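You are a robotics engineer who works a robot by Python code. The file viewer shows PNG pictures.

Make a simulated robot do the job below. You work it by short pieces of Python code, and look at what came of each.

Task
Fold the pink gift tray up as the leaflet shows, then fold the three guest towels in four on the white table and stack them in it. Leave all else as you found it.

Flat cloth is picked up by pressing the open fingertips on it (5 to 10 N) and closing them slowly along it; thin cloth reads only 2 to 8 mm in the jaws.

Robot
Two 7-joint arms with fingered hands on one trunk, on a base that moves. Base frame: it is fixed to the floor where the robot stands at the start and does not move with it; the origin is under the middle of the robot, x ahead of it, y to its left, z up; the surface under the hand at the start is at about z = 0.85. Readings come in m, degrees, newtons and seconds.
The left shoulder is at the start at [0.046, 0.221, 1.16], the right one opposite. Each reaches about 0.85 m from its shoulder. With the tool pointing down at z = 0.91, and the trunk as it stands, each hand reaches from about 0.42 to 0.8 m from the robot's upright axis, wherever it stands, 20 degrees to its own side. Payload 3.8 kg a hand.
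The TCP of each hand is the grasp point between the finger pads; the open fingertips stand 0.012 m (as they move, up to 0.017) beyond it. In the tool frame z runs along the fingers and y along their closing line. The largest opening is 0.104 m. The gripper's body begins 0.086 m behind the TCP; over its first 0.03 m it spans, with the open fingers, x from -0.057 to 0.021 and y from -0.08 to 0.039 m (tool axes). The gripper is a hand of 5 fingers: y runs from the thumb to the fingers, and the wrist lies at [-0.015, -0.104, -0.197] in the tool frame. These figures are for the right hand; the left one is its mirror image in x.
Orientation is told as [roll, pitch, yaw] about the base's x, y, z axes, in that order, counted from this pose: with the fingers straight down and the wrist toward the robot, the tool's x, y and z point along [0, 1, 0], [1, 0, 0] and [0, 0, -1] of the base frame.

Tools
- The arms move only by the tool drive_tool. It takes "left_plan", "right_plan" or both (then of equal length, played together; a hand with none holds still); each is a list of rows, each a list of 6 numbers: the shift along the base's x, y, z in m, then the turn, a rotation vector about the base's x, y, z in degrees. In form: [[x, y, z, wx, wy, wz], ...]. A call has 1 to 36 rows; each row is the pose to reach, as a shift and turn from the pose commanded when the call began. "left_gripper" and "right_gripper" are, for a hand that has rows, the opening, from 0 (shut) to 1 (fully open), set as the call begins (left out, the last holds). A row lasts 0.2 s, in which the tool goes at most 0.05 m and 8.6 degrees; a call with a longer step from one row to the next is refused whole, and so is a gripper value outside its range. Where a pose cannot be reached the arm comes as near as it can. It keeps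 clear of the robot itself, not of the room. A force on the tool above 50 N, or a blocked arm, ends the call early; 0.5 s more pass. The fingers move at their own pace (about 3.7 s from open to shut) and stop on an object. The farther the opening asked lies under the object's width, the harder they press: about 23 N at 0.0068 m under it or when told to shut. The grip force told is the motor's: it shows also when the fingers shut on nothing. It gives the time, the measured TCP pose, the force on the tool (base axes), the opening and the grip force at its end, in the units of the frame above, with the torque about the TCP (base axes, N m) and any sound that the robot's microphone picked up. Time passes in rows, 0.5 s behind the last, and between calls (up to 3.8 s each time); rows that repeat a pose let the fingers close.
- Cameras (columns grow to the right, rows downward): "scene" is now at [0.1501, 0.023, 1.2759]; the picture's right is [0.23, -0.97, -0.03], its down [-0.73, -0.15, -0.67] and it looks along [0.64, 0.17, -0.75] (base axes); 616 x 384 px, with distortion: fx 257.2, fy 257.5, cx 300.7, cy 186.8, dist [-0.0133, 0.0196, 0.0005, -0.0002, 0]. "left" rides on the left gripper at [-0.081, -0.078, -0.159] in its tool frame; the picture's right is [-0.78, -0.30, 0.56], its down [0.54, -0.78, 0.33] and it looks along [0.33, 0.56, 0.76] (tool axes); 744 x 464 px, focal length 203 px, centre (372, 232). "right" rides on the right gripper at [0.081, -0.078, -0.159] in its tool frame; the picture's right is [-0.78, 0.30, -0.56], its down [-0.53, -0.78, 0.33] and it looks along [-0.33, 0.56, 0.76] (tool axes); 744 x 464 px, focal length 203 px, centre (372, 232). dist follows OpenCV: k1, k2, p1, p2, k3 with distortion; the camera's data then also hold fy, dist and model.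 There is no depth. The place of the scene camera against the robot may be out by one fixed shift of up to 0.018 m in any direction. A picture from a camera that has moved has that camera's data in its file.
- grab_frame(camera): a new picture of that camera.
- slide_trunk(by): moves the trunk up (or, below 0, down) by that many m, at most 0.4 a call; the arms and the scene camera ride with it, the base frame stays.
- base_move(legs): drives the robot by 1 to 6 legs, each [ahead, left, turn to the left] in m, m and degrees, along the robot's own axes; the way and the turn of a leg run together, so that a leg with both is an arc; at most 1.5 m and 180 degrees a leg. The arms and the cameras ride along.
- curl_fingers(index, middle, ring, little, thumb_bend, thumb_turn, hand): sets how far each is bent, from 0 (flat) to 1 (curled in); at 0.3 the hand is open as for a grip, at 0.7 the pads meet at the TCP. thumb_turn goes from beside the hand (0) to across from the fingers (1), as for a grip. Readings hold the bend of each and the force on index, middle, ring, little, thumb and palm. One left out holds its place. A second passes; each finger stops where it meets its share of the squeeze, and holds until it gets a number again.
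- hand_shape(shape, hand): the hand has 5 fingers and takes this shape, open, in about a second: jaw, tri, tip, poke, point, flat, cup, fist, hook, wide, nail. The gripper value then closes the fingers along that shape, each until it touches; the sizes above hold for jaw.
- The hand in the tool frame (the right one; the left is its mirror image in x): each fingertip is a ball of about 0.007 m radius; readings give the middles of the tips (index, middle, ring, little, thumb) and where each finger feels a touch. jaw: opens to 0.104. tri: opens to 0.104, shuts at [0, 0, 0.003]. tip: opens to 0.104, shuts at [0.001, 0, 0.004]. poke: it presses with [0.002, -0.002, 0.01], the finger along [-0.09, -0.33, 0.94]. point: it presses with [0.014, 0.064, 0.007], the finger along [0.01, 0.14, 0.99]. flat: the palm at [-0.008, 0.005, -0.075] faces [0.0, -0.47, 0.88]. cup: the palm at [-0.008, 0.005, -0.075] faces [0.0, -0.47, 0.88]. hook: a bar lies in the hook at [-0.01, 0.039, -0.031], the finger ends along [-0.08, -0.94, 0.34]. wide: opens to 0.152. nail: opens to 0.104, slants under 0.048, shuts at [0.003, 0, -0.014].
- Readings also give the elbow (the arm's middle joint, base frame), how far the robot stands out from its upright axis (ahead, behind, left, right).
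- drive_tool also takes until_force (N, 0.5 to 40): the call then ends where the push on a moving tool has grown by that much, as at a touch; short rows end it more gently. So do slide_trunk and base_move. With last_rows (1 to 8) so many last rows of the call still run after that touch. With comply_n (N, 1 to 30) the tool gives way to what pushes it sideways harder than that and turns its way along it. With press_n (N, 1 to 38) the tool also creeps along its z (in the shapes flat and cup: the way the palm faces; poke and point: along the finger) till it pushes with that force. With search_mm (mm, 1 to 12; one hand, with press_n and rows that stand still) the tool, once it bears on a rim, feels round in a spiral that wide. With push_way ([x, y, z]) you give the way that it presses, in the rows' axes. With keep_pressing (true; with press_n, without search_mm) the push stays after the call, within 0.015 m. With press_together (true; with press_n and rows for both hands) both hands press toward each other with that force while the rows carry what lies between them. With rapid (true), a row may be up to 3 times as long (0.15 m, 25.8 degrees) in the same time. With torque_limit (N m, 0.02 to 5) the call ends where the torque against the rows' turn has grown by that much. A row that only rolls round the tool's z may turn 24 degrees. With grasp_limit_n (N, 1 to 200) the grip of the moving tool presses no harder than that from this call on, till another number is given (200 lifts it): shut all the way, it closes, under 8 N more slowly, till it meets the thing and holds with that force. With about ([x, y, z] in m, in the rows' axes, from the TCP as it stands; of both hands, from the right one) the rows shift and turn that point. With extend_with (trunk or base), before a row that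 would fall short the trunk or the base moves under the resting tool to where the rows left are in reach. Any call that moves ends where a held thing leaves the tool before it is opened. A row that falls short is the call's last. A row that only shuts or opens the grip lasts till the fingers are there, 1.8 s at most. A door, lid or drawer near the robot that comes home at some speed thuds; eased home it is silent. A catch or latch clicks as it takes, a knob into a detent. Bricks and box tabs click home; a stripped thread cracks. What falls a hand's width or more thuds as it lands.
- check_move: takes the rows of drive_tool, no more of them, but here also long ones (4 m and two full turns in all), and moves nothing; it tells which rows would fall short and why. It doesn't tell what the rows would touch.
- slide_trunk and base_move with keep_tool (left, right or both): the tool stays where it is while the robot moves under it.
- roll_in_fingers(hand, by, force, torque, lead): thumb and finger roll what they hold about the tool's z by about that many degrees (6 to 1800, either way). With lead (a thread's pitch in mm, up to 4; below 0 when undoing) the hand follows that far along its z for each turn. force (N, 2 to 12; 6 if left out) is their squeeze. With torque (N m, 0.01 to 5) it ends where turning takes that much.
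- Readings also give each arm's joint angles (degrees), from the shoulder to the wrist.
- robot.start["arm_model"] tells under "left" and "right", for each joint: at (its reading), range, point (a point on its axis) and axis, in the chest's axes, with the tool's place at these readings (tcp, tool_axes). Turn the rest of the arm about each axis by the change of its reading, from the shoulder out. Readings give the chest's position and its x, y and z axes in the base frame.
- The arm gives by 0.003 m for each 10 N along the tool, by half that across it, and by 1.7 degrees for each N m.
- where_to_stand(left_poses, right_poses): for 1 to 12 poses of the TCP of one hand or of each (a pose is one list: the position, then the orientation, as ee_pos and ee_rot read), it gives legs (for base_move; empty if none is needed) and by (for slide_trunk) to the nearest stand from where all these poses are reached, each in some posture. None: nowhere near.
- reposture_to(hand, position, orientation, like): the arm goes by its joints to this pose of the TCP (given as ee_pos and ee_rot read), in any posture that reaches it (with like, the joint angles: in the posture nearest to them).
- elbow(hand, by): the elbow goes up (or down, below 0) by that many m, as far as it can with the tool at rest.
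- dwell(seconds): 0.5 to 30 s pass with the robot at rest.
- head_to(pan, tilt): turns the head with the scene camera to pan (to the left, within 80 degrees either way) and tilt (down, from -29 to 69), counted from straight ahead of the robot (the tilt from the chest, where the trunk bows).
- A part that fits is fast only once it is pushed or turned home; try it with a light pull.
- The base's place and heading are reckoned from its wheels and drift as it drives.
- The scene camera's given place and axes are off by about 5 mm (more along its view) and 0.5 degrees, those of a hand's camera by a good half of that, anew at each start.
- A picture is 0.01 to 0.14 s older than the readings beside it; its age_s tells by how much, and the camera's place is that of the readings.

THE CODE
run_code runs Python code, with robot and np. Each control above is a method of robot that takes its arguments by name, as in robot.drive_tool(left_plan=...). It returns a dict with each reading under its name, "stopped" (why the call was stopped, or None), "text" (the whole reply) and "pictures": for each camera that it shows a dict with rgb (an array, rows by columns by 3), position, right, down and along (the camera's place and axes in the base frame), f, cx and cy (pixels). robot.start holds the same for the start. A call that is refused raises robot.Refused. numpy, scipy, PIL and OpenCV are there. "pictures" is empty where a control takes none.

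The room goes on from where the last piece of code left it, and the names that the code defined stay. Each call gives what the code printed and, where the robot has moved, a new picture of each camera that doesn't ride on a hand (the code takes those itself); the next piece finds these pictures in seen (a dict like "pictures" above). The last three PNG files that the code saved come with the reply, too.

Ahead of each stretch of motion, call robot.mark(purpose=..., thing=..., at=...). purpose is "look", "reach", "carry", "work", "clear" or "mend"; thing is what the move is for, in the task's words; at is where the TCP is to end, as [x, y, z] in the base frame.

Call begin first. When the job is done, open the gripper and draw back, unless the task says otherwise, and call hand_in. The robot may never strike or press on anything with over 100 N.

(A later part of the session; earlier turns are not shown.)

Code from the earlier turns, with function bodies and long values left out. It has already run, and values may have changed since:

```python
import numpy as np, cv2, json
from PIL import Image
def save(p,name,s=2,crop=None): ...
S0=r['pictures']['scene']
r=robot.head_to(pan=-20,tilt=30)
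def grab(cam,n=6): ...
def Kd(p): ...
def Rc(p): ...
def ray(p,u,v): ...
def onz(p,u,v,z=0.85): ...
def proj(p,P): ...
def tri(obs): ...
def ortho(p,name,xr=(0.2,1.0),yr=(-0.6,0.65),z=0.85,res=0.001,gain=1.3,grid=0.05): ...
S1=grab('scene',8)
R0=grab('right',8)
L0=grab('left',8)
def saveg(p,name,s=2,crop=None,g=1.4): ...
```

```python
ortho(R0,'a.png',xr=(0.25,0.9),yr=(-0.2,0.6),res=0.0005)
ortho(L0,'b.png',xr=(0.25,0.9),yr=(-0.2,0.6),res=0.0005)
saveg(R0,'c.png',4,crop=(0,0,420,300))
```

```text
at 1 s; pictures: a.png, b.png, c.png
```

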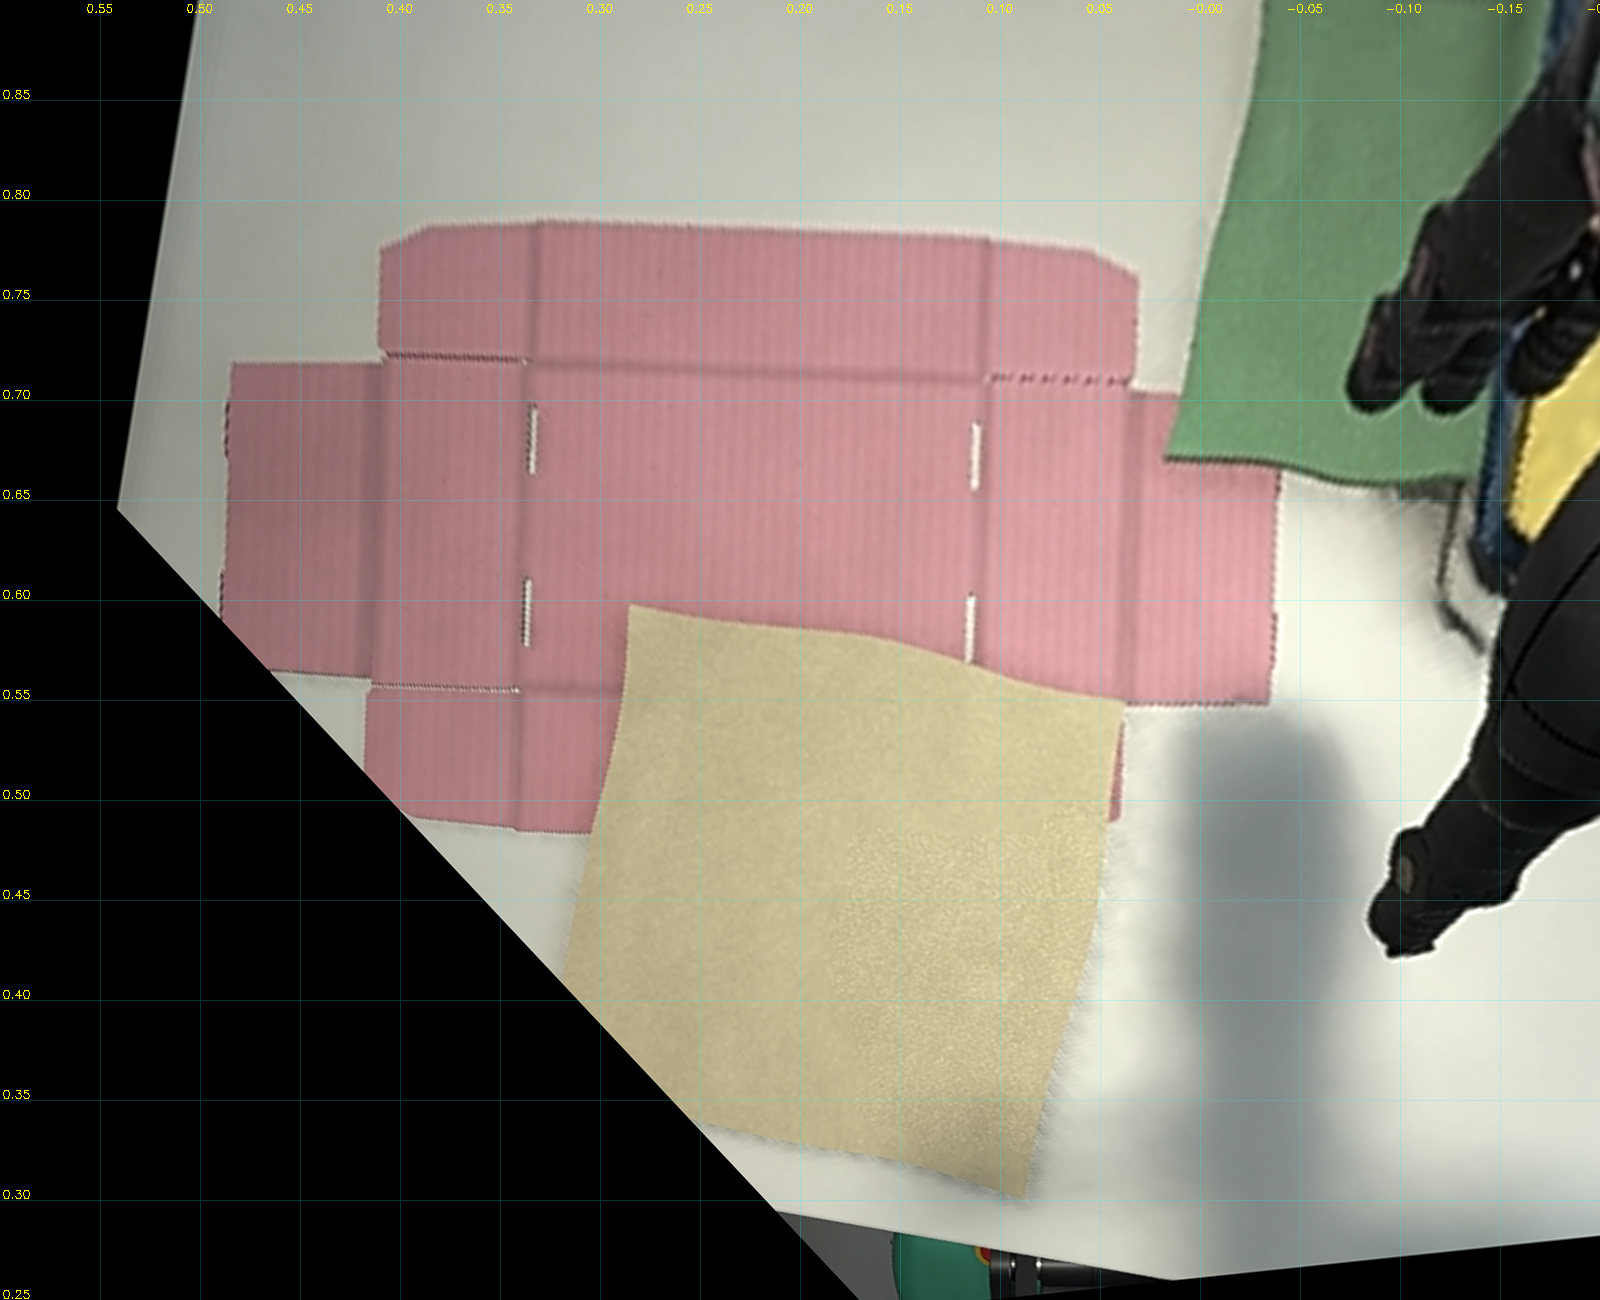

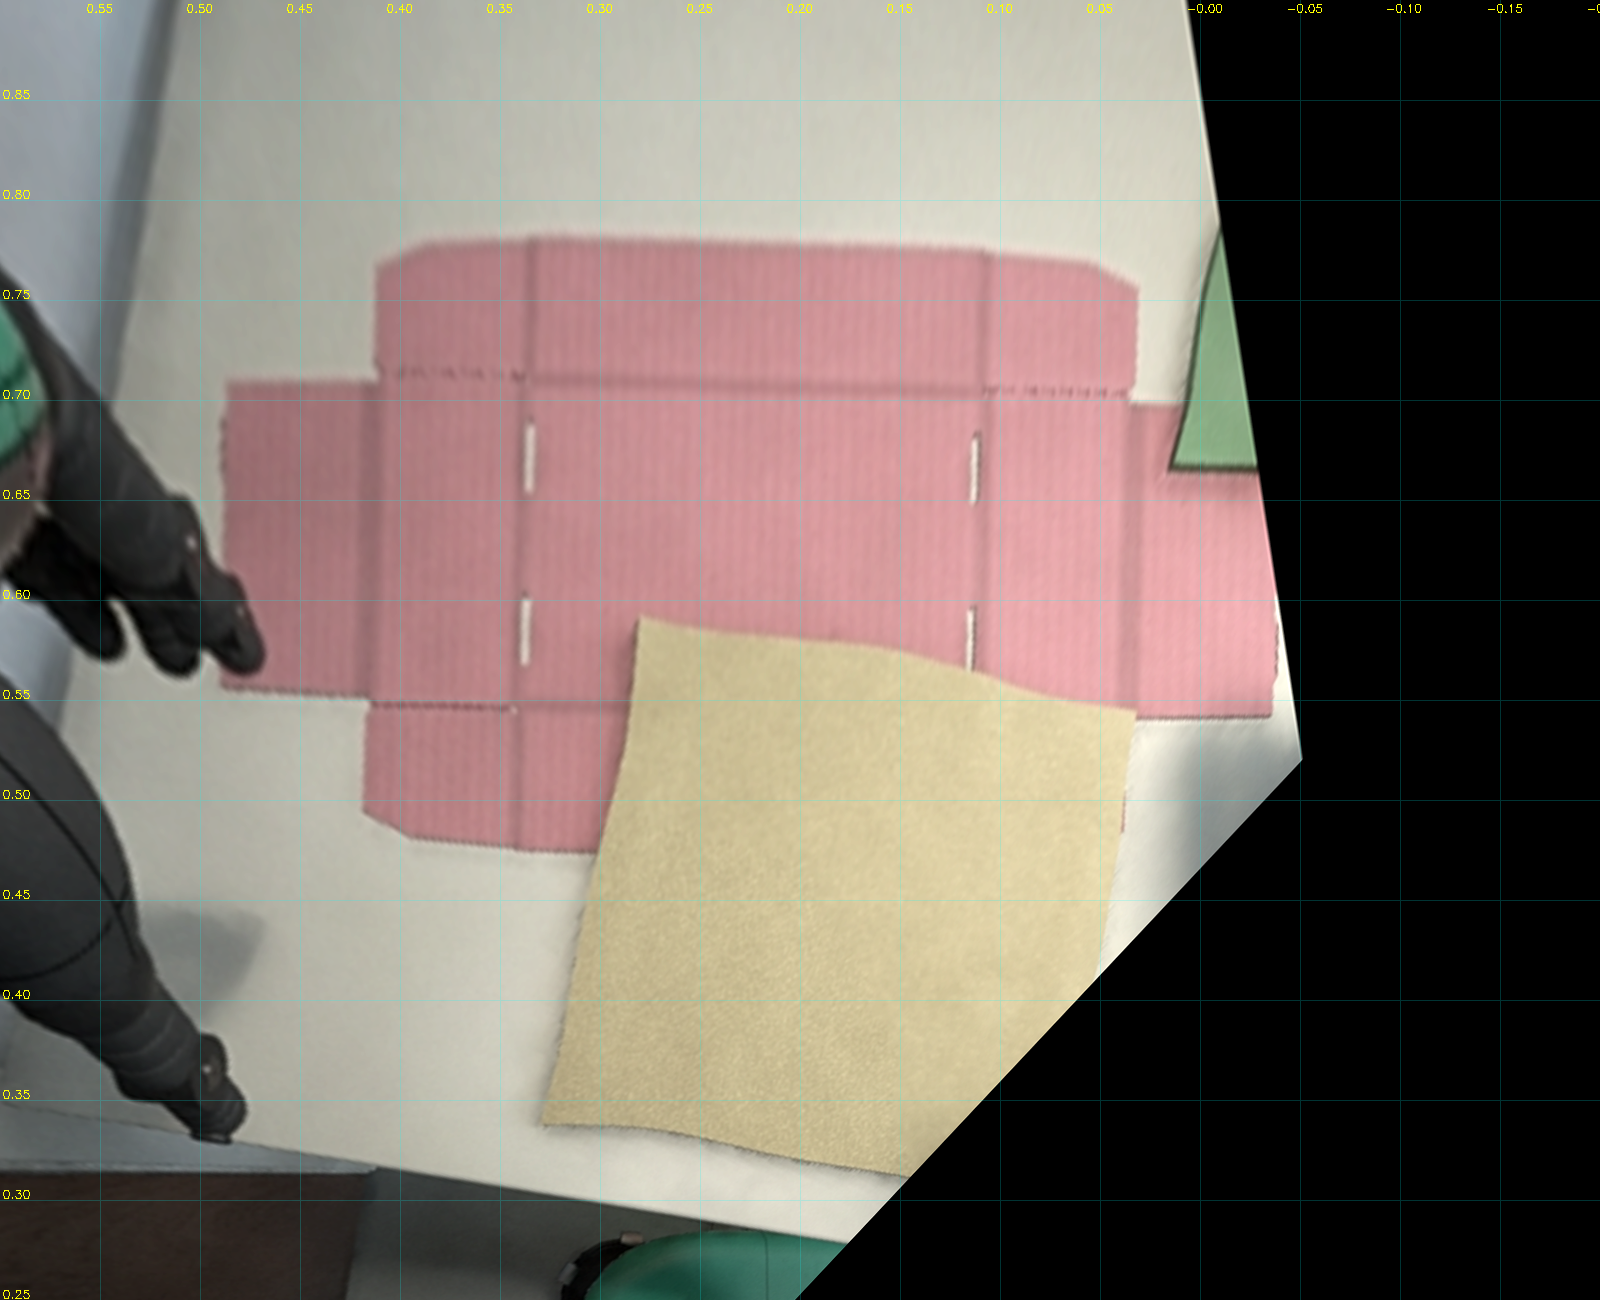

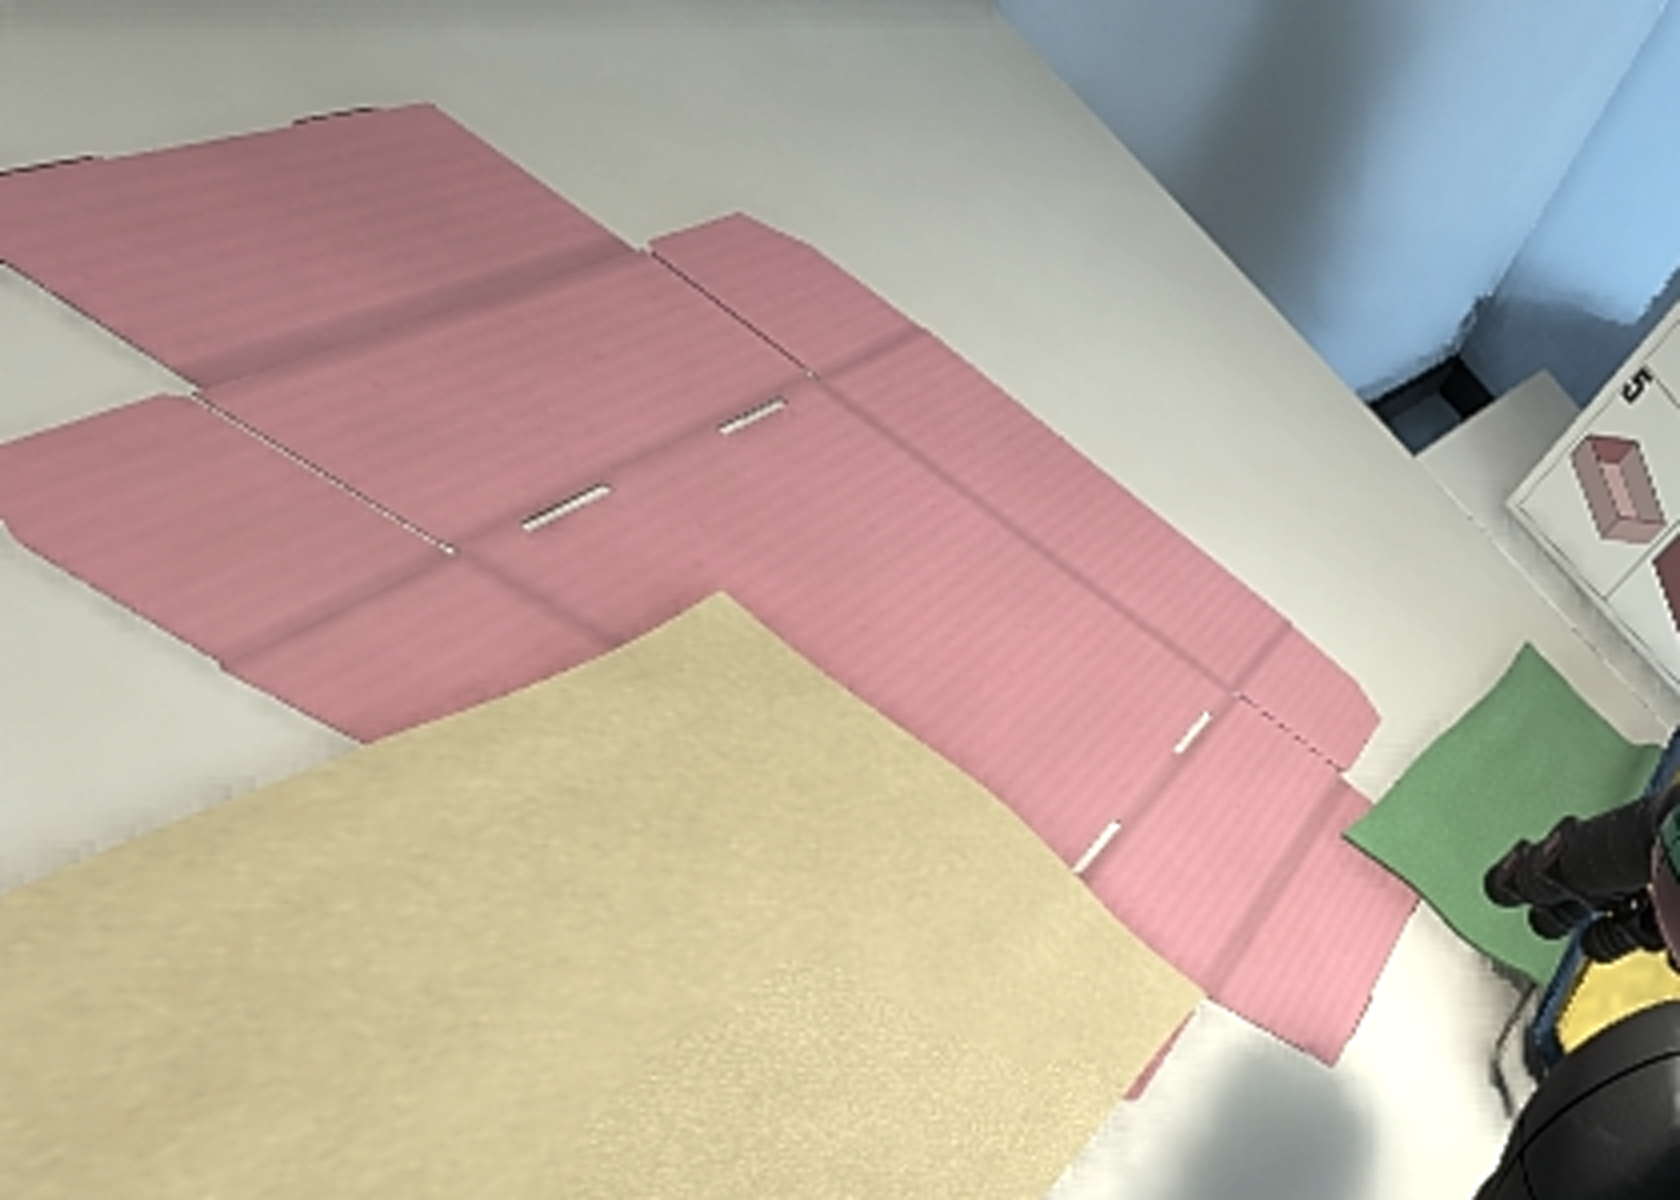

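```python
from scipy.spatial.transform import Rotation as Ro, Slerp
R00=np.array([[0,1,0],[1,0,0],[0,0,-1.]]).T
def RR(rpy): return Ro.from_euler('xyz',rpy,degrees=True).as_matrix()@R00
def rpy_of(R): return Ro.from_matrix(R@R00.T).as_euler('xyz',degrees=True)
ST=dict(r)   # last readings
def upd(r):
    global ST
    if 'left_ee_pos' in r: ST=dict(r)
    return r
def cur(h): return np.array(ST[h+'_ee_pos'],float), RR(ST[h+'_ee_rot'])
def row(p0,R0_,p,R): return list(np.array(p)-p0)+list(Ro.from_matrix(R@R0_.T).as_rotvec(degrees=True))
def show(r,hs=('left','right'),more=False):
    print('t',r['t'],'stopped:',r['stopped'])
    for h in hs:
        print(' ',h,'pos',r[h+'_ee_pos'],'rot',r[h+'_ee_rot'],'F',r[h+'_contact_force'],'T',r[h+'_torque'],'w',r[h+'_gripper_width'],'g',r[h+'_grasp_force'],'ff',r[h+'_finger forces'])
        if more: print('    q',r[h+'_joint angles'],'elb',r[h+'_elbow'],'tips',r[h+'_fingertips'],'bend',r[h+'_bend'])
    known=set(robot.start.keys())
    for k in r:
        if k not in known: print('  *',k,r[k])
def chk(h,poses,**kw):
    p0,R_=cur(h)
    rows=[row(p0,R_,p,RR(o) if np.ndim(o)==1 else o) for p,o in poses]
    x=robot.check_move(**{h+'_plan':[[float(v) for v in q] for q in rows]},**kw); print(x['text']); return x
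chk('right',[([0.40,0.095,0.92],[0,0,-10]),([0.40,0.095,0.865],[0,0,-10]),([0.37,-0.15,0.865],[0,0,-10]),([0.335,-0.42,0.865],[0,0,-10])])
print(robot.where_to_stand(right_poses=[[0.40,0.095,0.865,0,0,-10],[0.37,-0.15,0.865,0,0,-10],[0.335,-0.42,0.865,0,0,-10]])['text'])
import inspect
print([m for m in dir(robot) if not m.startswith('_')])
```

```text
right hand would fall short: row 4 (row 4: joint 4 at its end (1 is at the shoulder); short by 0.273 m and 0.0 degrees; another posture of the arm reaches the last pose; with extend_with the robot looks for a place from which the rows are in reach)
right fingertips at the last pose, as now bent (base frame): [[0.393, -0.424, 0.862], [0.391, -0.441, 0.861], [0.388, -0.458, 0.865], [0.383, -0.472, 0.884], [0.276, -0.41, 0.863]]
legs: []
by: 0.0
['Refused', 'start']
at 1 s; pictures: scene
```

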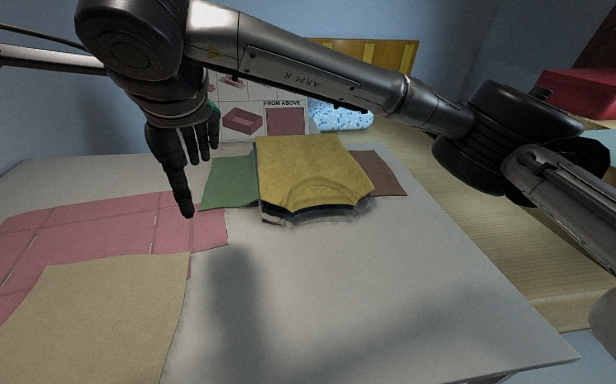

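```python
AM=robot.start['arm_model']
def chest(r=None):
    r=r or ST; return np.array(r['chest position'],float), np.array(r['chest axes'],float).T
def fk(h,q,ch=None,full=False):
    m=AM[h]; c,C=ch or chest()
    R=np.eye(3); t=np.zeros(3); pts=[]; axs=[]
    for i in range(7):
        a=np.array(m['axis'][i]); a=a/np.linalg.norm(a); p=np.array(m['point'][i])
        pts.append(c+C@(R@p+t)); axs.append(C@R@a)
        Ri=Ro.from_rotvec(a*np.radians(q[i]-m['at'][i])).as_matrix()
        t=R@(p-Ri@p)+t; R=R@Ri
    P=c+C@(R@np.array(m['tcp'])+t); T=C@R@np.array(m['tool_axes']).T
    return (P,T,np.array(pts),np.array(axs)) if full else (P,T)
def ik(h,P,R,q0,ch=None,it=80,marg=3):
    lim=np.array(AM[h]['range'],float); q=np.array(q0,float); lo=lim[:,0]+marg; hi=lim[:,1]-marg
    for k in range(it):
        p,T,pts,ax=fk(h,q,ch,True)
        e=np.r_[np.array(P)-p,0.25*Ro.from_matrix(R@T.T).as_rotvec()]
        if np.linalg.norm(e)<2e-4: break
        J=np.vstack([np.cross(ax,p-pts).T,0.25*ax.T])
        w=np.ones(7)
        for _ in range(3):
            Jw=J*w; dq=w*(Jw.T@np.linalg.solve(Jw@Jw.T+1e-4*np.eye(6),e))
            bad=((q<=lo+1e-6)&(dq<0))|((q>=hi-1e-6)&(dq>0))
            if not bad.any(): break
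            w[bad]=0
        dq=np.degrees(dq); dq*=min(1,15/max(1e-9,np.abs(dq).max())); q=np.clip(q+dq,lo,hi)
    return q,np.linalg.norm(e)
def iks(h,P,R,ch=None,n=25,seed=0):
    rng=np.random.default_rng(seed); lim=np.array(AM[h]['range'],float); out=[]
    for i in range(n):
        q,e=ik(h,P,R,rng.uniform(lim[:,0],lim[:,1])*0.8,ch)
        if e<1e-3: out.append((min(np.min(q-lim[:,0]),np.min(lim[:,1]-q)),q,fk(h,q,ch,True)[2][3]))
    out.sort(key=lambda x:-x[0]); return out
for h in ('left','right'):
    P,T,pts,ax=fk(h,ST[h+'_joint angles'],full=True); print(h,P.round(4),rpy_of(T).round(1),pts.round(3))
c,C=chest()
for dz in (0,0.1):
  for P,o in [([0.40,0.095,0.865],[0,0,-10]),([0.37,-0.2,0.865],[0,0,-10]),([0.335,-0.42,0.865],[0,0,-10]),([0.5,0,0.865],[0,0,0]),([0.5,0,0.865],[0,0,90])]:
    print(dz,P,o)
    for m,q,e in iks('right',P,RR(o),(c+[0,0,dz],C),n=14)[:4]: print('   ',round(m),q.round(),e.round(2))
```

```text
left [0.3908 0.4154 1.0118] [ 0.3 -0.2  0.1] [[0.047 0.152 1.16 ]
 [0.047 0.221 1.16 ]
 [0.039 0.288 1.104]
 [0.045 0.458 0.986]
 [0.131 0.466 1.053]
 [0.286 0.429 1.209]
 [0.319 0.43  1.165]]
right [ 0.4751 -0.0026  1.0718] [ 0.1  0.  -0.3] [[ 0.047 -0.152  1.16 ]
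 [ 0.047 -0.221  1.16 ]
 [ 0.125 -0.26   1.159]
 [ 0.321 -0.326  1.166]
 [ 0.357 -0.229  1.201]
 [ 0.371 -0.017  1.269]
 [ 0.404 -0.018  1.225]]
0 [0.4, 0.095, 0.865] [0, 0, -10]
    16 [ 121.   -7. -123.  107.   70.  -70.  130.] [ 0.32 -0.16  1.26]
    11 [  76.    7.  -90.  107. -147.  104.  -77.] [ 0.32 -0.23  1.05]
    8 [  70.    7.  -86.  107. -153.  107.  -81.] [ 0.31 -0.23  1.03]
    7 [  27.   -9.  -55.  107.  156.  108. -125.] [ 0.16 -0.15  0.9 ]
0 [0.37, -0.2, 0.865] [0, 0, -10]
0 [0.335, -0.42, 0.865] [0, 0, -10]
    7 [ 58. 119. -82. 137.  46. -31.  59.] [-0.04 -0.49  1.24]
    7 [ 152.   14.  138.  137.  -50.  -41. -155.] [ 0.23 -0.31  1.37]
    7 [ 129.   -9.  131.  137.  -49.  -63. -131.] [ 0.31 -0.2   1.3 ]
    7 [  12.  -11.   51.  137.   14. -103.  -37.] [ 0.09 -0.19  0.87]
0 [0.5, 0, 0.865] [0, 0, 0]
    15 [  70.   27.  -78.  107. -149.   87. -104.] [ 0.29 -0.33  1.04]
    10 [  64.   25.  -71.  107. -154.   89. -109.] [ 0.28 -0.32  1.01]
    4 [  22.  -12.  -28.  107.  160.   92. -158.] [ 0.15 -0.15  0.89]
    4 [ 19. -19. -24. 107. -26. -89.  15.] [ 0.13 -0.11  0.9 ]
0 [0.5, 0, 0.865] [0, 0, 90]
    34 [ 55.  21. -46.  87.  74. -81. -45.] [ 0.27 -0.31  0.99]
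    25 [  47.   13.  -34.   87. -118.   90.  131.] [ 0.25 -0.27  0.96]
    3 [  38.  -20.   -0.   87.   21. -110.  -72.] [ 0.21 -0.12  0.94]
0.1 [0.4, 0.095, 0.865] [0, 0, -10]
    23 [  90.   -0. -117.   99.   44.  -83.  123.] [ 0.33 -0.19  1.21]
    10 [  70.    6. -100.   99. -154.   93.  -72.] [ 0.31 -0.23  1.12]
    7 [  23.   -3.  -59.   99.  157.   95. -116.] [ 0.14 -0.18  0.98]
    6 [  66.    7.  -97.   99. -158.   95.  -75.] [ 0.3  -0.23  1.11]
0.1 [0.37, -0.2, 0.865] [0, 0, -10]
    9 [  7.  58. -39. 135.   6. -75.  72.] [ 0.07 -0.46  1.09]
    6 [-19. -17.  -0. 135. -14. -69.  -2.] [-0.05 -0.14  1.  ]
0.1 [0.335, -0.42, 0.865] [0, 0, -10]
    17 [  74.  106. -111.  127.   19.  -30.   74.] [-0.01 -0.51  1.27]
    11 [ -42.   41.   30.  127. -143.   51. -161.] [-0.1  -0.42  1.1 ]
    11 [ 106.   -9.  136.  127.  -31.  -70. -131.] [ 0.34 -0.2   1.28]
    11 [ -12.   -2.   40.  127. -153.   76.  156.] [-0.03 -0.23  0.98]
0.1 [0.5, 0, 0.865] [0, 0, 0]
    18 [ 102.   13. -129.   98.   44.  -57.  111.] [ 0.34 -0.27  1.27]
    15 [  79.   24. -103.   98. -149.   70.  -88.] [ 0.31 -0.32  1.17]
    5 [  15.   -9.  -27.   98.  159.   76. -154.] [ 0.11 -0.16  0.98]
    4 [ 11. -19. -20.  98. -28. -72.  17.] [ 0.09 -0.12  0.99]
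0.1 [0.5, 0, 0.865] [0, 0, 90]
    45 [  53.   22.  -57.   77. -103.   67.  127.] [ 0.26 -0.31  1.08]
    43 [  49.   20.  -50.   77. -108.   71.  125.] [ 0.25 -0.3   1.06]
    41 [ 46.  18. -46.  77.  68. -74. -56.] [ 0.24 -0.29  1.05]
    16 [  33.   -7.  -12.   77. -145.   93.  109.] [ 0.2  -0.18  1.01]
at 1 s; pictures: none, as the robot has not moved
```

```python
robot.mark(purpose="reach", thing="beige guest towel lying on the tray blank", at=[0.40,0.095,0.865])
r=upd(robot.base_move(legs=[[-0.10,0,0]])); show(r)
r=upd(robot.slide_trunk(by=0.09)); show(r,more=True)
r=upd(robot.head_to(pan=0,tilt=42)); print(r['robot x, y, heading'],r['chest position'],r['chest axes'],r['trunk travel left (down, up)'])
S2=grab('scene'); R1=grab('right'); L1=grab('left')
saveg(S2,'a.png',3,g=1.2)
saveg(L1,'b.png',6,crop=(290,170,450,370),g=2.2)
chk('right',[([0.40,0.095,0.92],[0,0,-10]),([0.40,0.095,0.865],[0,0,-10]),([0.355,-0.18,0.865],[0,0,-10]),([0.31,-0.45,0.865],[0,0,-10])])
```

```text
t 3.1 stopped: None
  left pos [0.2937, 0.4151, 1.0108] rot [0.2, -0.1, 0.1] F [-0.1, 0.2, -0.1] T [-0.03, -0.02, -0.01] w 0.1037 g 0.0 ff [0.0, 0.0, 0.1, 0.0, 0.1, 0.0]
  right pos [0.377, -0.0033, 1.0717] rot [0.1, 0.0, -0.4] F [0.4, -0.1, 0.0] T [0.01, 0.05, 0.01] w 0.1037 g 0.1 ff [0.0, 0.0, 0.0, 0.0, 0.1, 0.1]
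t 4.8 stopped: None
  left pos [0.2935, 0.4151, 1.0994] rot [0.2, 0.1, 0.1] F [-0.1, 0.1, 0.3] T [-0.03, -0.01, 0.0] w 0.1037 g 0.2 ff [0.0, 0.0, 0.0, 0.0, 0.0, 0.0]
    q [1.3, 49.3, 33.4, 125.4, 57.5, -98.2, 8.4] elb [-0.054, 0.453, 1.0761] tips [[-0.0057, 0.0571, 0.0029], [0.0103, 0.0587, 0.004], [0.0277, 0.0602, -0.0002], [0.0428, 0.0575, -0.0194], [0.0004, -0.0594, 0.0021]] bend [0.3, 0.3, 0.3, 0.3, 0.3, 0.97]
  right pos [0.3769, -0.0036, 1.1604] rot [0.1, -0.1, -0.4] F [-0.1, -0.1, 0.4] T [0.02, 0.02, 0.0] w 0.1037 g 0.1 ff [0.1, 0.1, 0.1, 0.0, 0.1, 0.1]
    q [100.4, 27.8, -80.9, 107.5, -116.1, 92.7, -102.7] elb [0.1932, -0.332, 1.2961] tips [[0.0054, 0.0581, 0.0033], [-0.0113, 0.0589, 0.0044], [-0.0282, 0.0593, -0.0006], [-0.0431, 0.0568, -0.0191], [0.0001, -0.0594, 0.0012]] bend [0.3, 0.3, 0.3, 0.3, 0.3, 0.97]
[-0.0996, 0.0011, 0.4] [-0.1149, 0.0002, 1.2559] [[0.9989, -0.0025, -0.0458], [0.0025, 1.0, -0.0001], [0.0458, 0.0, 0.9989]] [-0.327, 0.129]
every row is in reach
right fingertips at the last pose, as now bent (base frame): [[0.368, -0.454, 0.862], [0.366, -0.471, 0.861], [0.363, -0.488, 0.865], [0.358, -0.502, 0.884], [0.251, -0.44, 0.864]]
at 6 s; pictures: scene, a.png, b.png
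```

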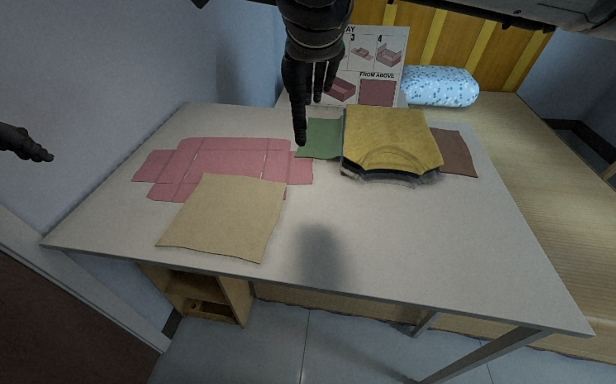

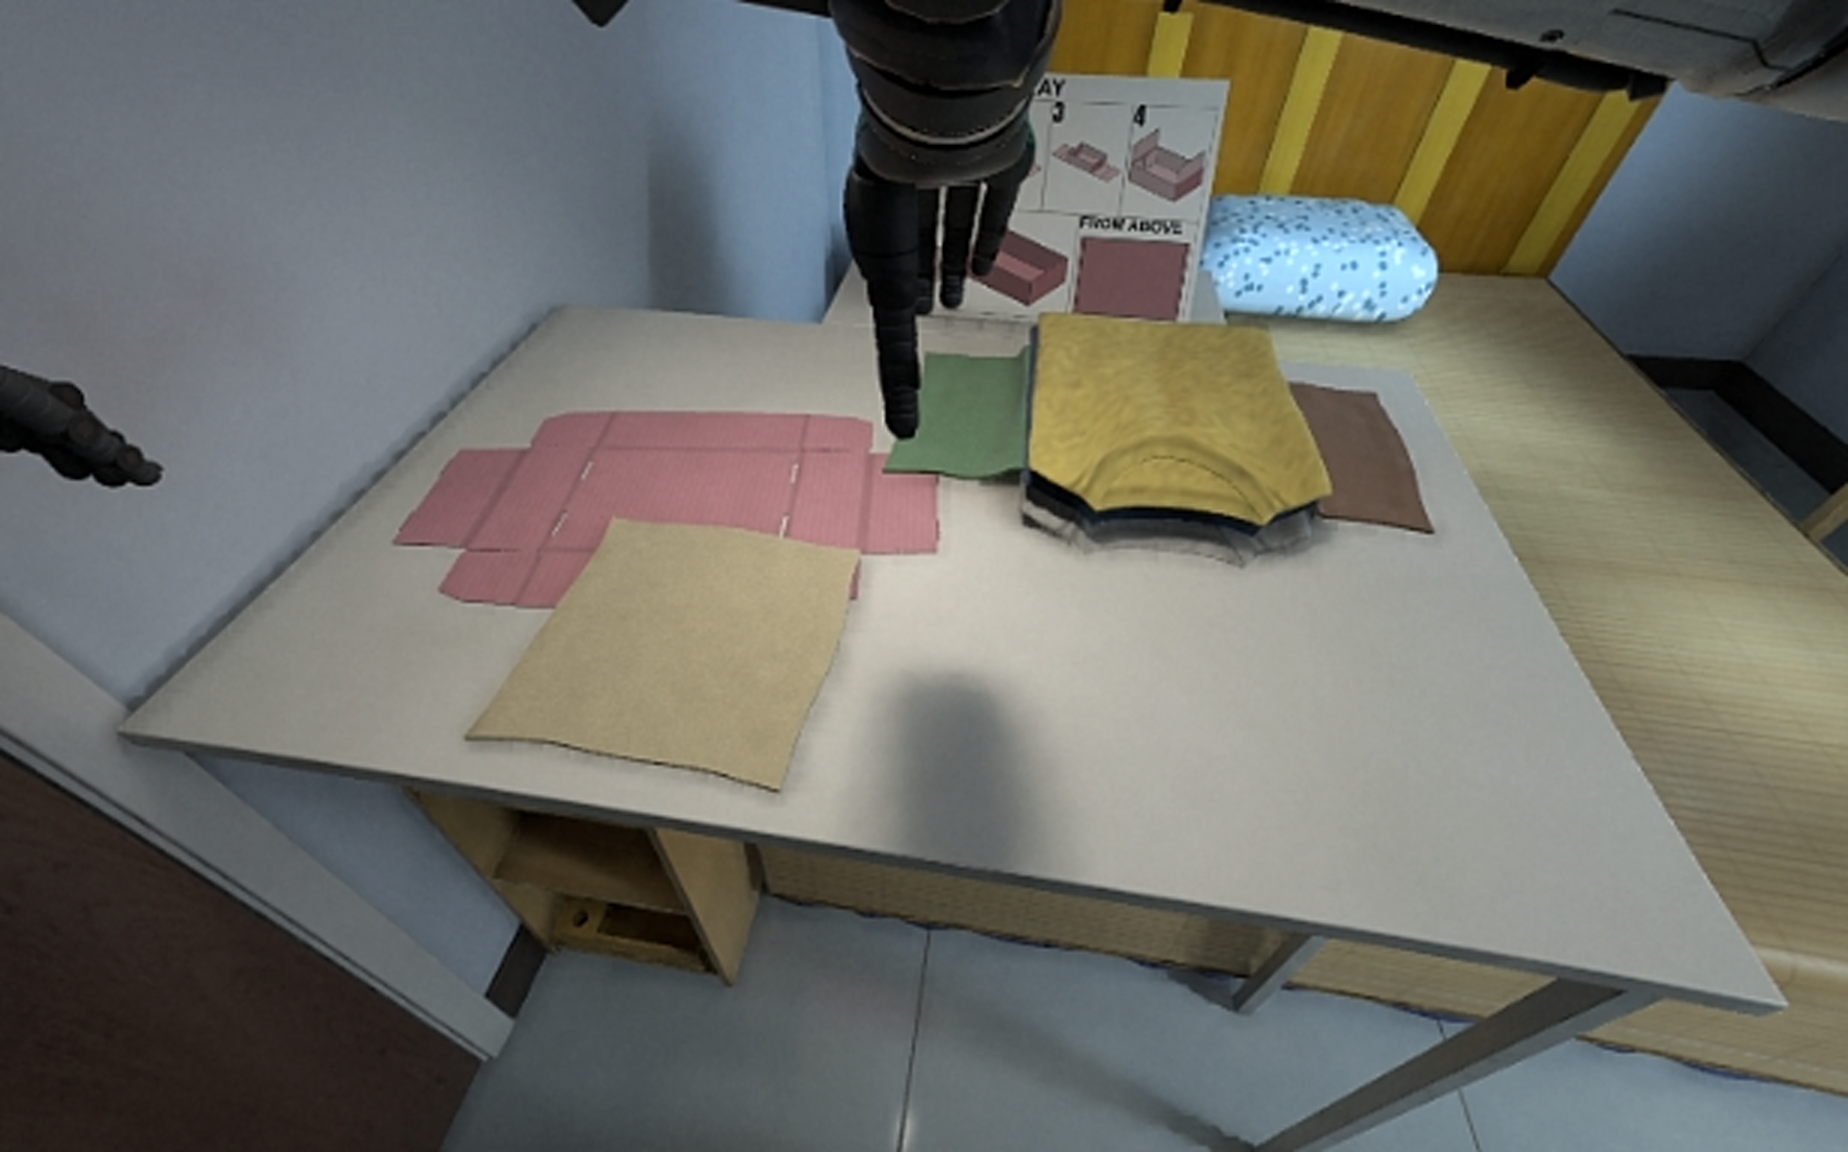

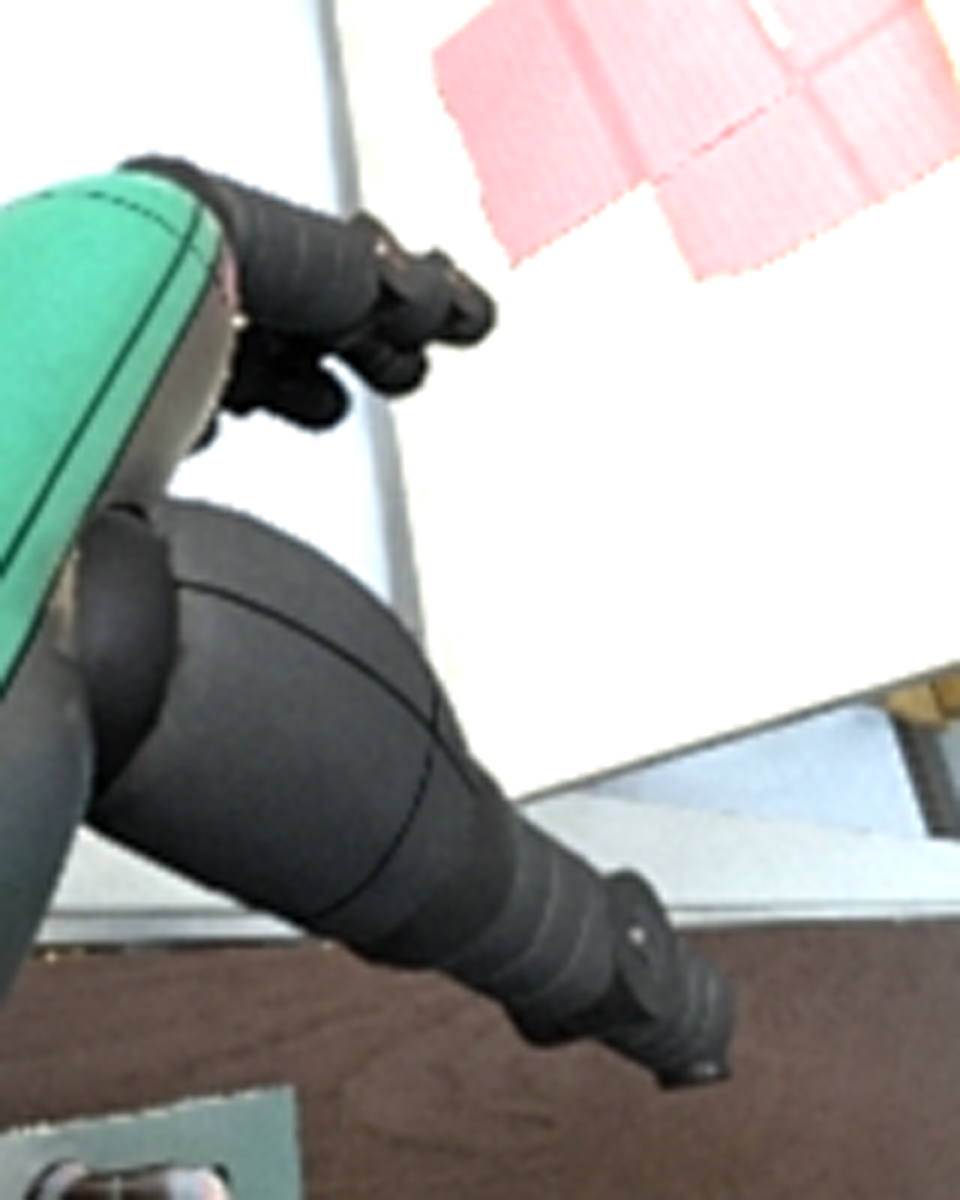

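```python
def asR(o): return RR(o) if np.ndim(o)==1 else np.array(o)
def dense(p0,R0_,wps,rad=0.02):
    # polyline of poses with rounded corners, finely sampled
    Ps=[np.array(p0,float)]+[np.array(p,float) for p,o in wps]; Rs=[R0_]+[asR(o) for p,o in wps]
    d=[max(np.linalg.norm(Ps[i+1]-Ps[i]),Ro.from_matrix(Rs[i+1]@Rs[i].T).magnitude()*0.33,1e-5) for i in range(len(wps))]
    s=np.r_[0,np.cumsum(d)]; n=int(s[-1]/0.0005)+3; u=np.linspace(0,s[-1],n)
    P=np.stack([np.interp(u,s,[p[k] for p in Ps]) for k in range(3)],1)
    Q=Slerp(s,Ro.from_matrix(np.array(Rs)))(np.clip(u,0,s[-1])).as_quat()
    for i in range(1,n):
        if Q[i]@Q[i-1]<0: Q[i]*=-1
    k=min(int(rad/0.0005),n-2)
    if k>1 and len(wps)>1:
        def sm(A):
            B=np.vstack([2*A[0]-A[k:0:-1],A,2*A[-1]-A[-2:-k-2:-1]]); ker=np.hanning(2*k+1); ker/=ker.sum()
            return np.stack([np.convolve(B[:,j],ker,'valid') for j in range(A.shape[1])],1)
        P=sm(P); Q=sm(Q)
    return P,Ro.from_quat(Q/np.linalg.norm(Q,axis=1,keepdims=True)),s[-1]
def ease(n,a=0.25):
    t=(np.arange(n)+0.5)/n; w=np.minimum(1,np.minimum(t,1-t)/a+0.25) if a>0 else np.ones(n); return np.cumsum(w)/w.sum()
CMD={'left':None,'right':None}
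def base(h): return CMD[h] if CMD[h] is not None else cur(h)
def mkrows(spec,step=0.04,rad=0.02,n=None,a=0.25):
    D={h:dense(*base(h),w,rad) for h,w in spec.items()}
    if n is None:
        n=1
        while max(np.diff(np.r_[0,ease(n,a)]))*max(d[2] for d in D.values())>step: n+=1
    out={}; ends={}
    for h,(P,Q,L) in D.items():
        p0,R_=base(h); idx=np.round(ease(n,a)*(len(P)-1)).astype(int)
        out[h+'_plan']=[[float(v) for v in row(p0,R_,P[i],Q[int(i)].as_matrix())] for i in idx]
        ends[h]=(P[-1],Q[len(P)-1].as_matrix())
    return out,ends
def go(left=None,right=None,step=0.04,rad=0.02,n=None,a=0.25,hold=0,keep=False,dry=False,more=False,quiet=False,**kw):
    spec={h:w for h,w in (('left',left),('right',right)) if w is not None}
    rows,ends=mkrows(spec,step,rad,n,a)
    for k in rows: rows[k]+= [rows[k][-1]]*hold
    if dry:
        x=robot.check_move(**rows); print(len(list(rows.values())[0]),'rows;',x['text']); return x
    r=upd(robot.drive_tool(**rows,**kw))
    for h in spec:
        CMD[h]=ends[h] if (keep and not r['stopped'] and 'press_n' not in kw and 'comply_n' not in kw) else None
    if not quiet: show(r,tuple(spec),more)
    return r
def rel(h,d,o=None):
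    p,R=base(h); return (p+np.array(d,float), R if o is None else o)
robot.mark(purpose="reach", thing="beige guest towel lying on the tray blank", at=[0.40,0.098,0.865])
r=go(right=[([0.40,0.098,0.95],[0,0,-10]),([0.40,0.098,0.885],[0,0,-10])],rad=0.05,more=True)
R2=grab('right'); S3=grab('scene')
saveg(R2,'a.png',2); saveg(S3,'b.png',3,g=1.2)
```

```text
t 8.4 stopped: None
  right pos [0.4002, 0.0981, 0.8848] rot [-0.1, 0.2, -10.1] F [0.0, -0.1, 0.1] T [0.01, 0.01, 0.01] w 0.1037 g 0.1 ff [0.0, 0.0, 0.1, 0.0, 0.0, 0.0]
    q [78.7, 1.5, -103.1, 77.5, -139.0, 76.9, -81.1] elb [0.207, -0.201, 1.1779] tips [[0.0054, 0.0581, 0.0033], [-0.0113, 0.0589, 0.0044], [-0.0282, 0.0593, -0.0006], [-0.0431, 0.0568, -0.0191], [0.0001, -0.0594, 0.0012]] bend [0.3, 0.3, 0.3, 0.3, 0.3, 0.97]
  * right joints allow a turn about the tool's z of [50.0, -70.0]
at 8 s; pictures: scene, a.png, b.png
```

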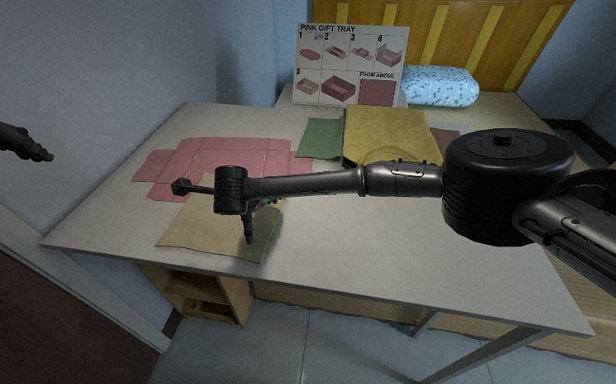

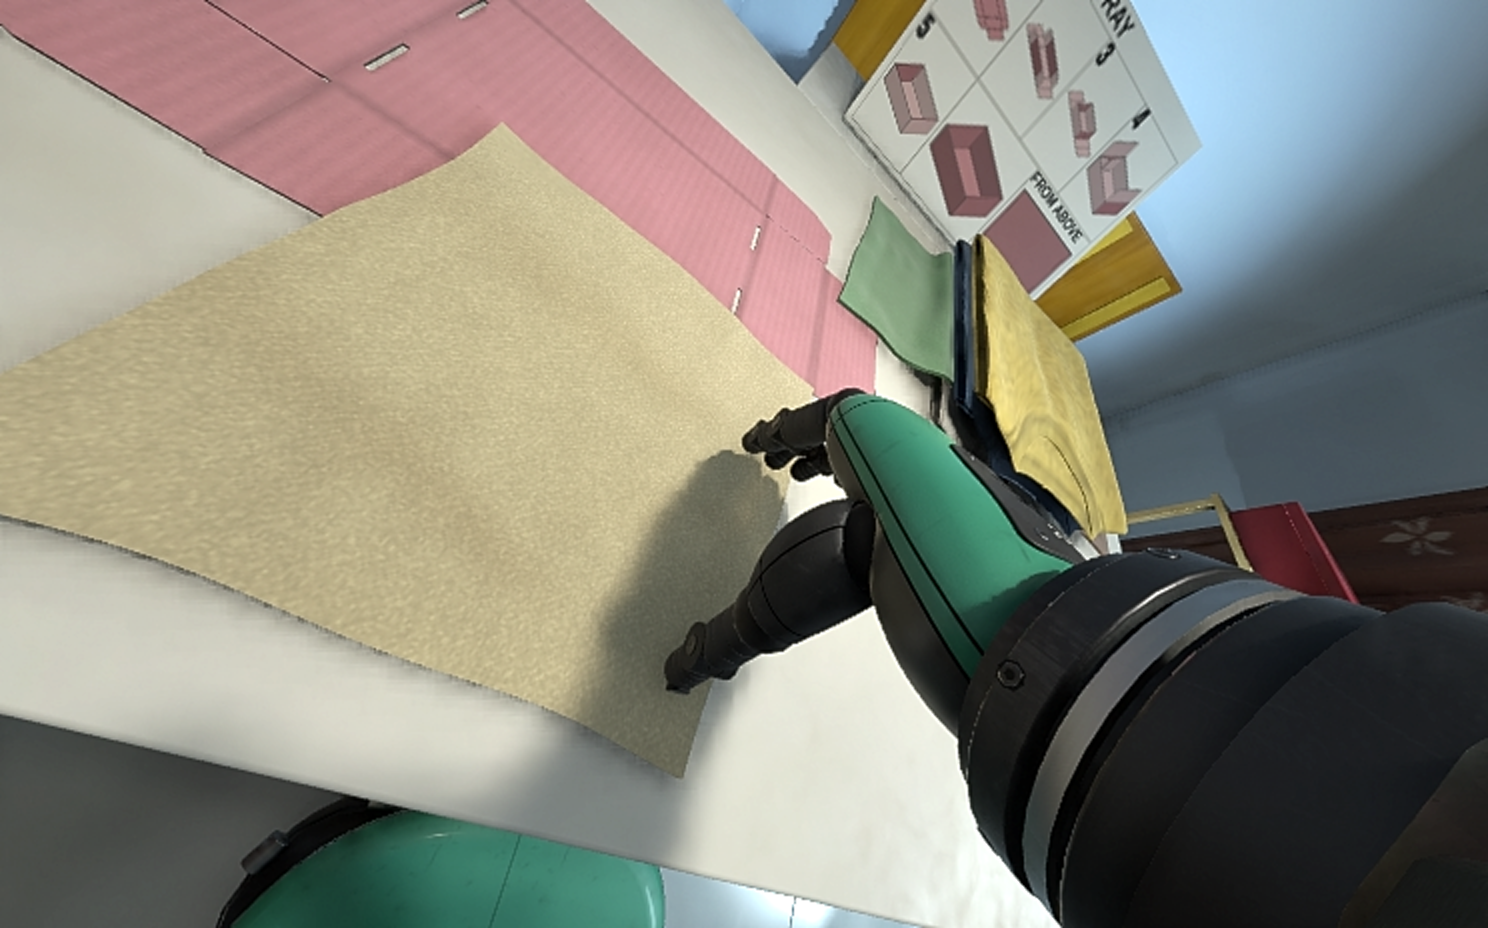

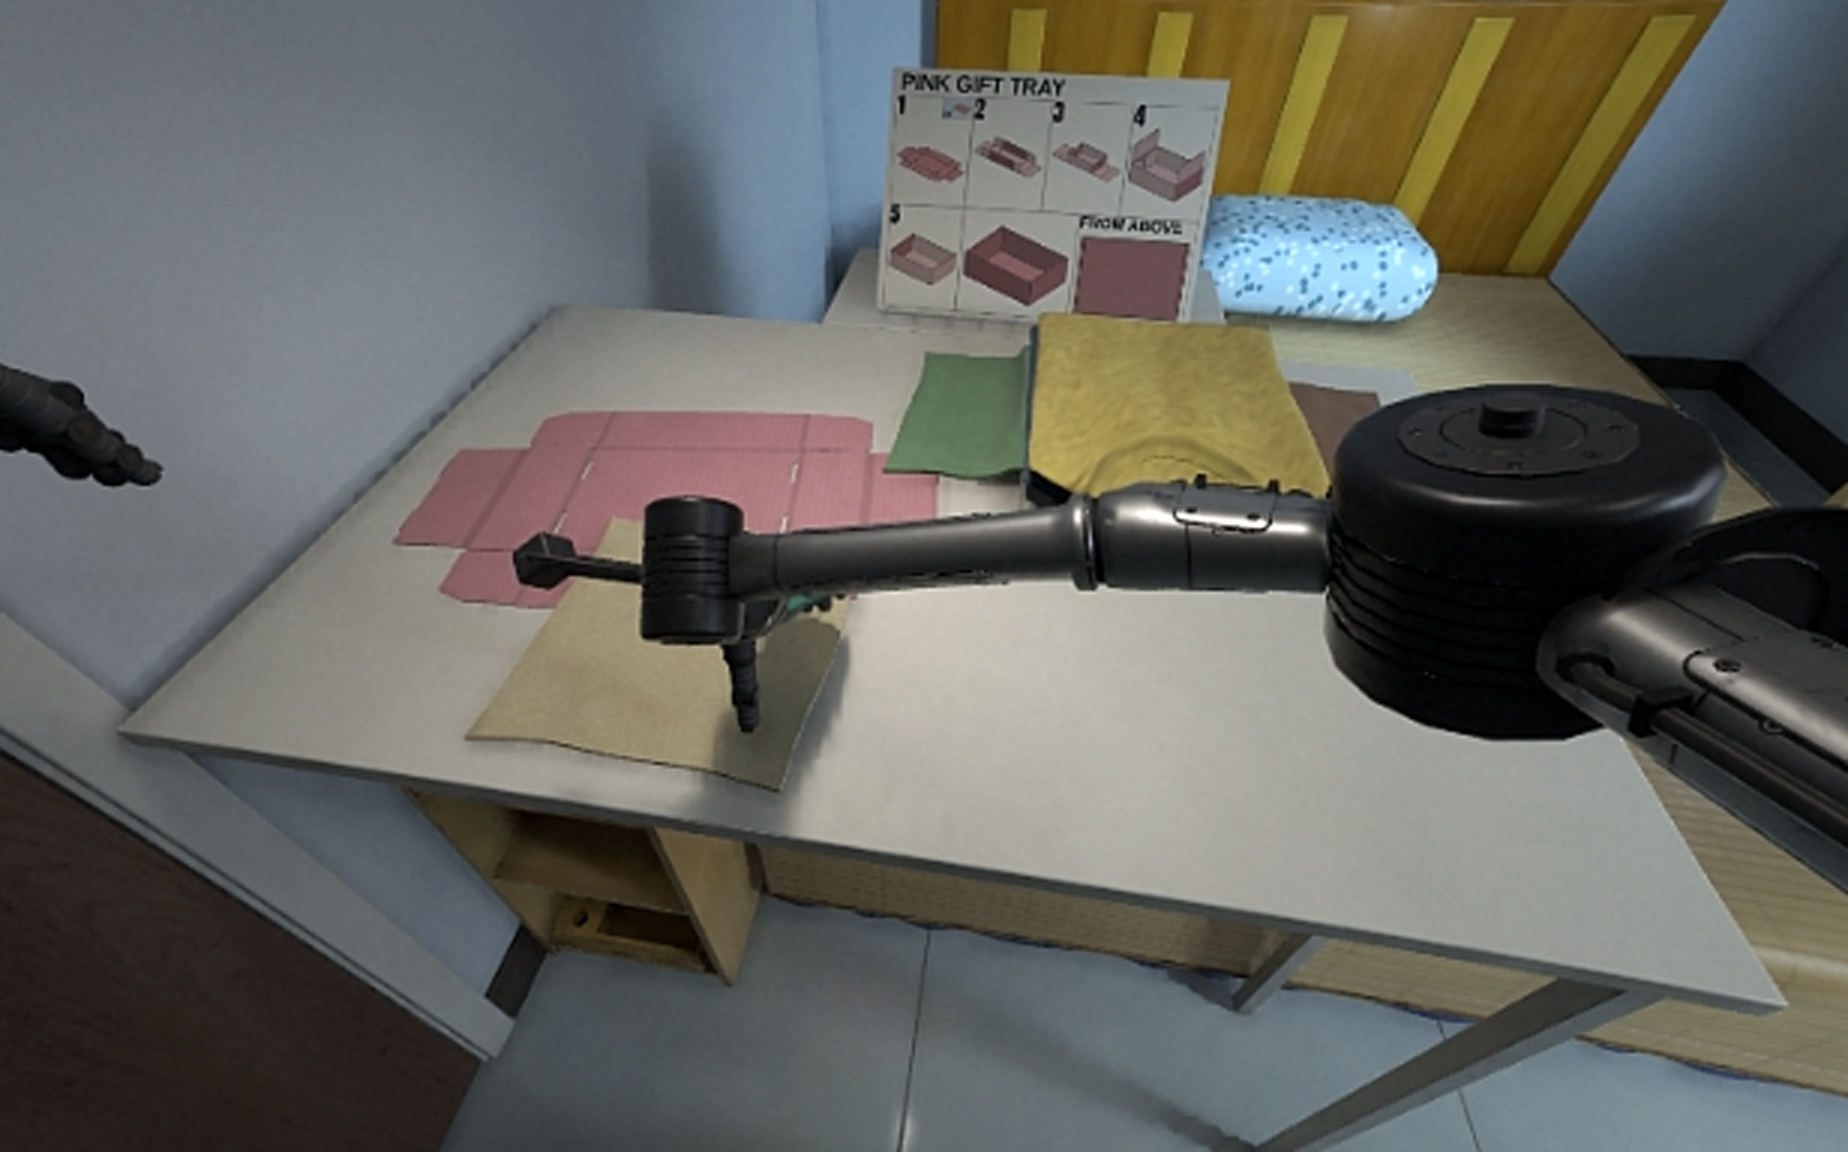

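```python
r=go(right=[rel('right',[0,0,-0.028])],step=0.004,a=0,until_force=2.5)
robot.mark(purpose="carry", thing="beige guest towel, slid off the tray blank", at=[0.315,-0.45,0.865])
r=go(right=[rel('right',[-0.02,-0.11,0])],step=0.02,press_n=3.5,more=True)
R2=grab('right',3); S3=grab('scene',3)
saveg(R2,'a.png',2); saveg(S3,'b.png',3,g=1.2)
```

```text
t 10.5 stopped: stopped in row 8 (right hand): the force on the tool changed by as much as was asked; the commanded pose now lies on the row's line, as far along as the tool got
  right pos [0.3998, 0.0983, 0.8642] rot [-0.2, 0.1, -10.2] F [-0.2, -0.1, 1.2] T [-0.03, -0.07, -0.01] w 0.104 g 0.0 ff [0.1, 0.1, 0.0, 0.0, 0.0, 0.1]
  * right joints allow a turn about the tool's z of [50.0, -60.0]
  * stopped in row 8 (right hand) the force on the tool changed by as much as was asked; the commanded pose now lies on the row's line, as far along as the tool got
t 12.3 stopped: None
  right pos [0.3797, -0.0115, 0.8635] rot [0.0, -0.2, -10.0] F [0.2, 1.2, 2.9] T [-0.06, -0.13, 0.04] w 0.1035 g 0.1 ff [0.0, 0.1, 0.1, 0.1, 0.0, 0.0]
    q [79.0, 22.0, -107.2, 97.8, -145.3, 74.7, -77.4] elb [0.1951, -0.305, 1.18] tips [[0.0056, 0.0592, 0.0032], [-0.0113, 0.0589, 0.0044], [-0.0282, 0.0593, -0.0006], [-0.0431, 0.0568, -0.0191], [-0.0006, -0.0592, 0.0011]] bend [0.3, 0.3, 0.3, 0.3, 0.3, 0.97]
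  * right joints allow a turn about the tool's z of [120.0, -60.0]
at 12 s; pictures: scene, a.png, b.png
```

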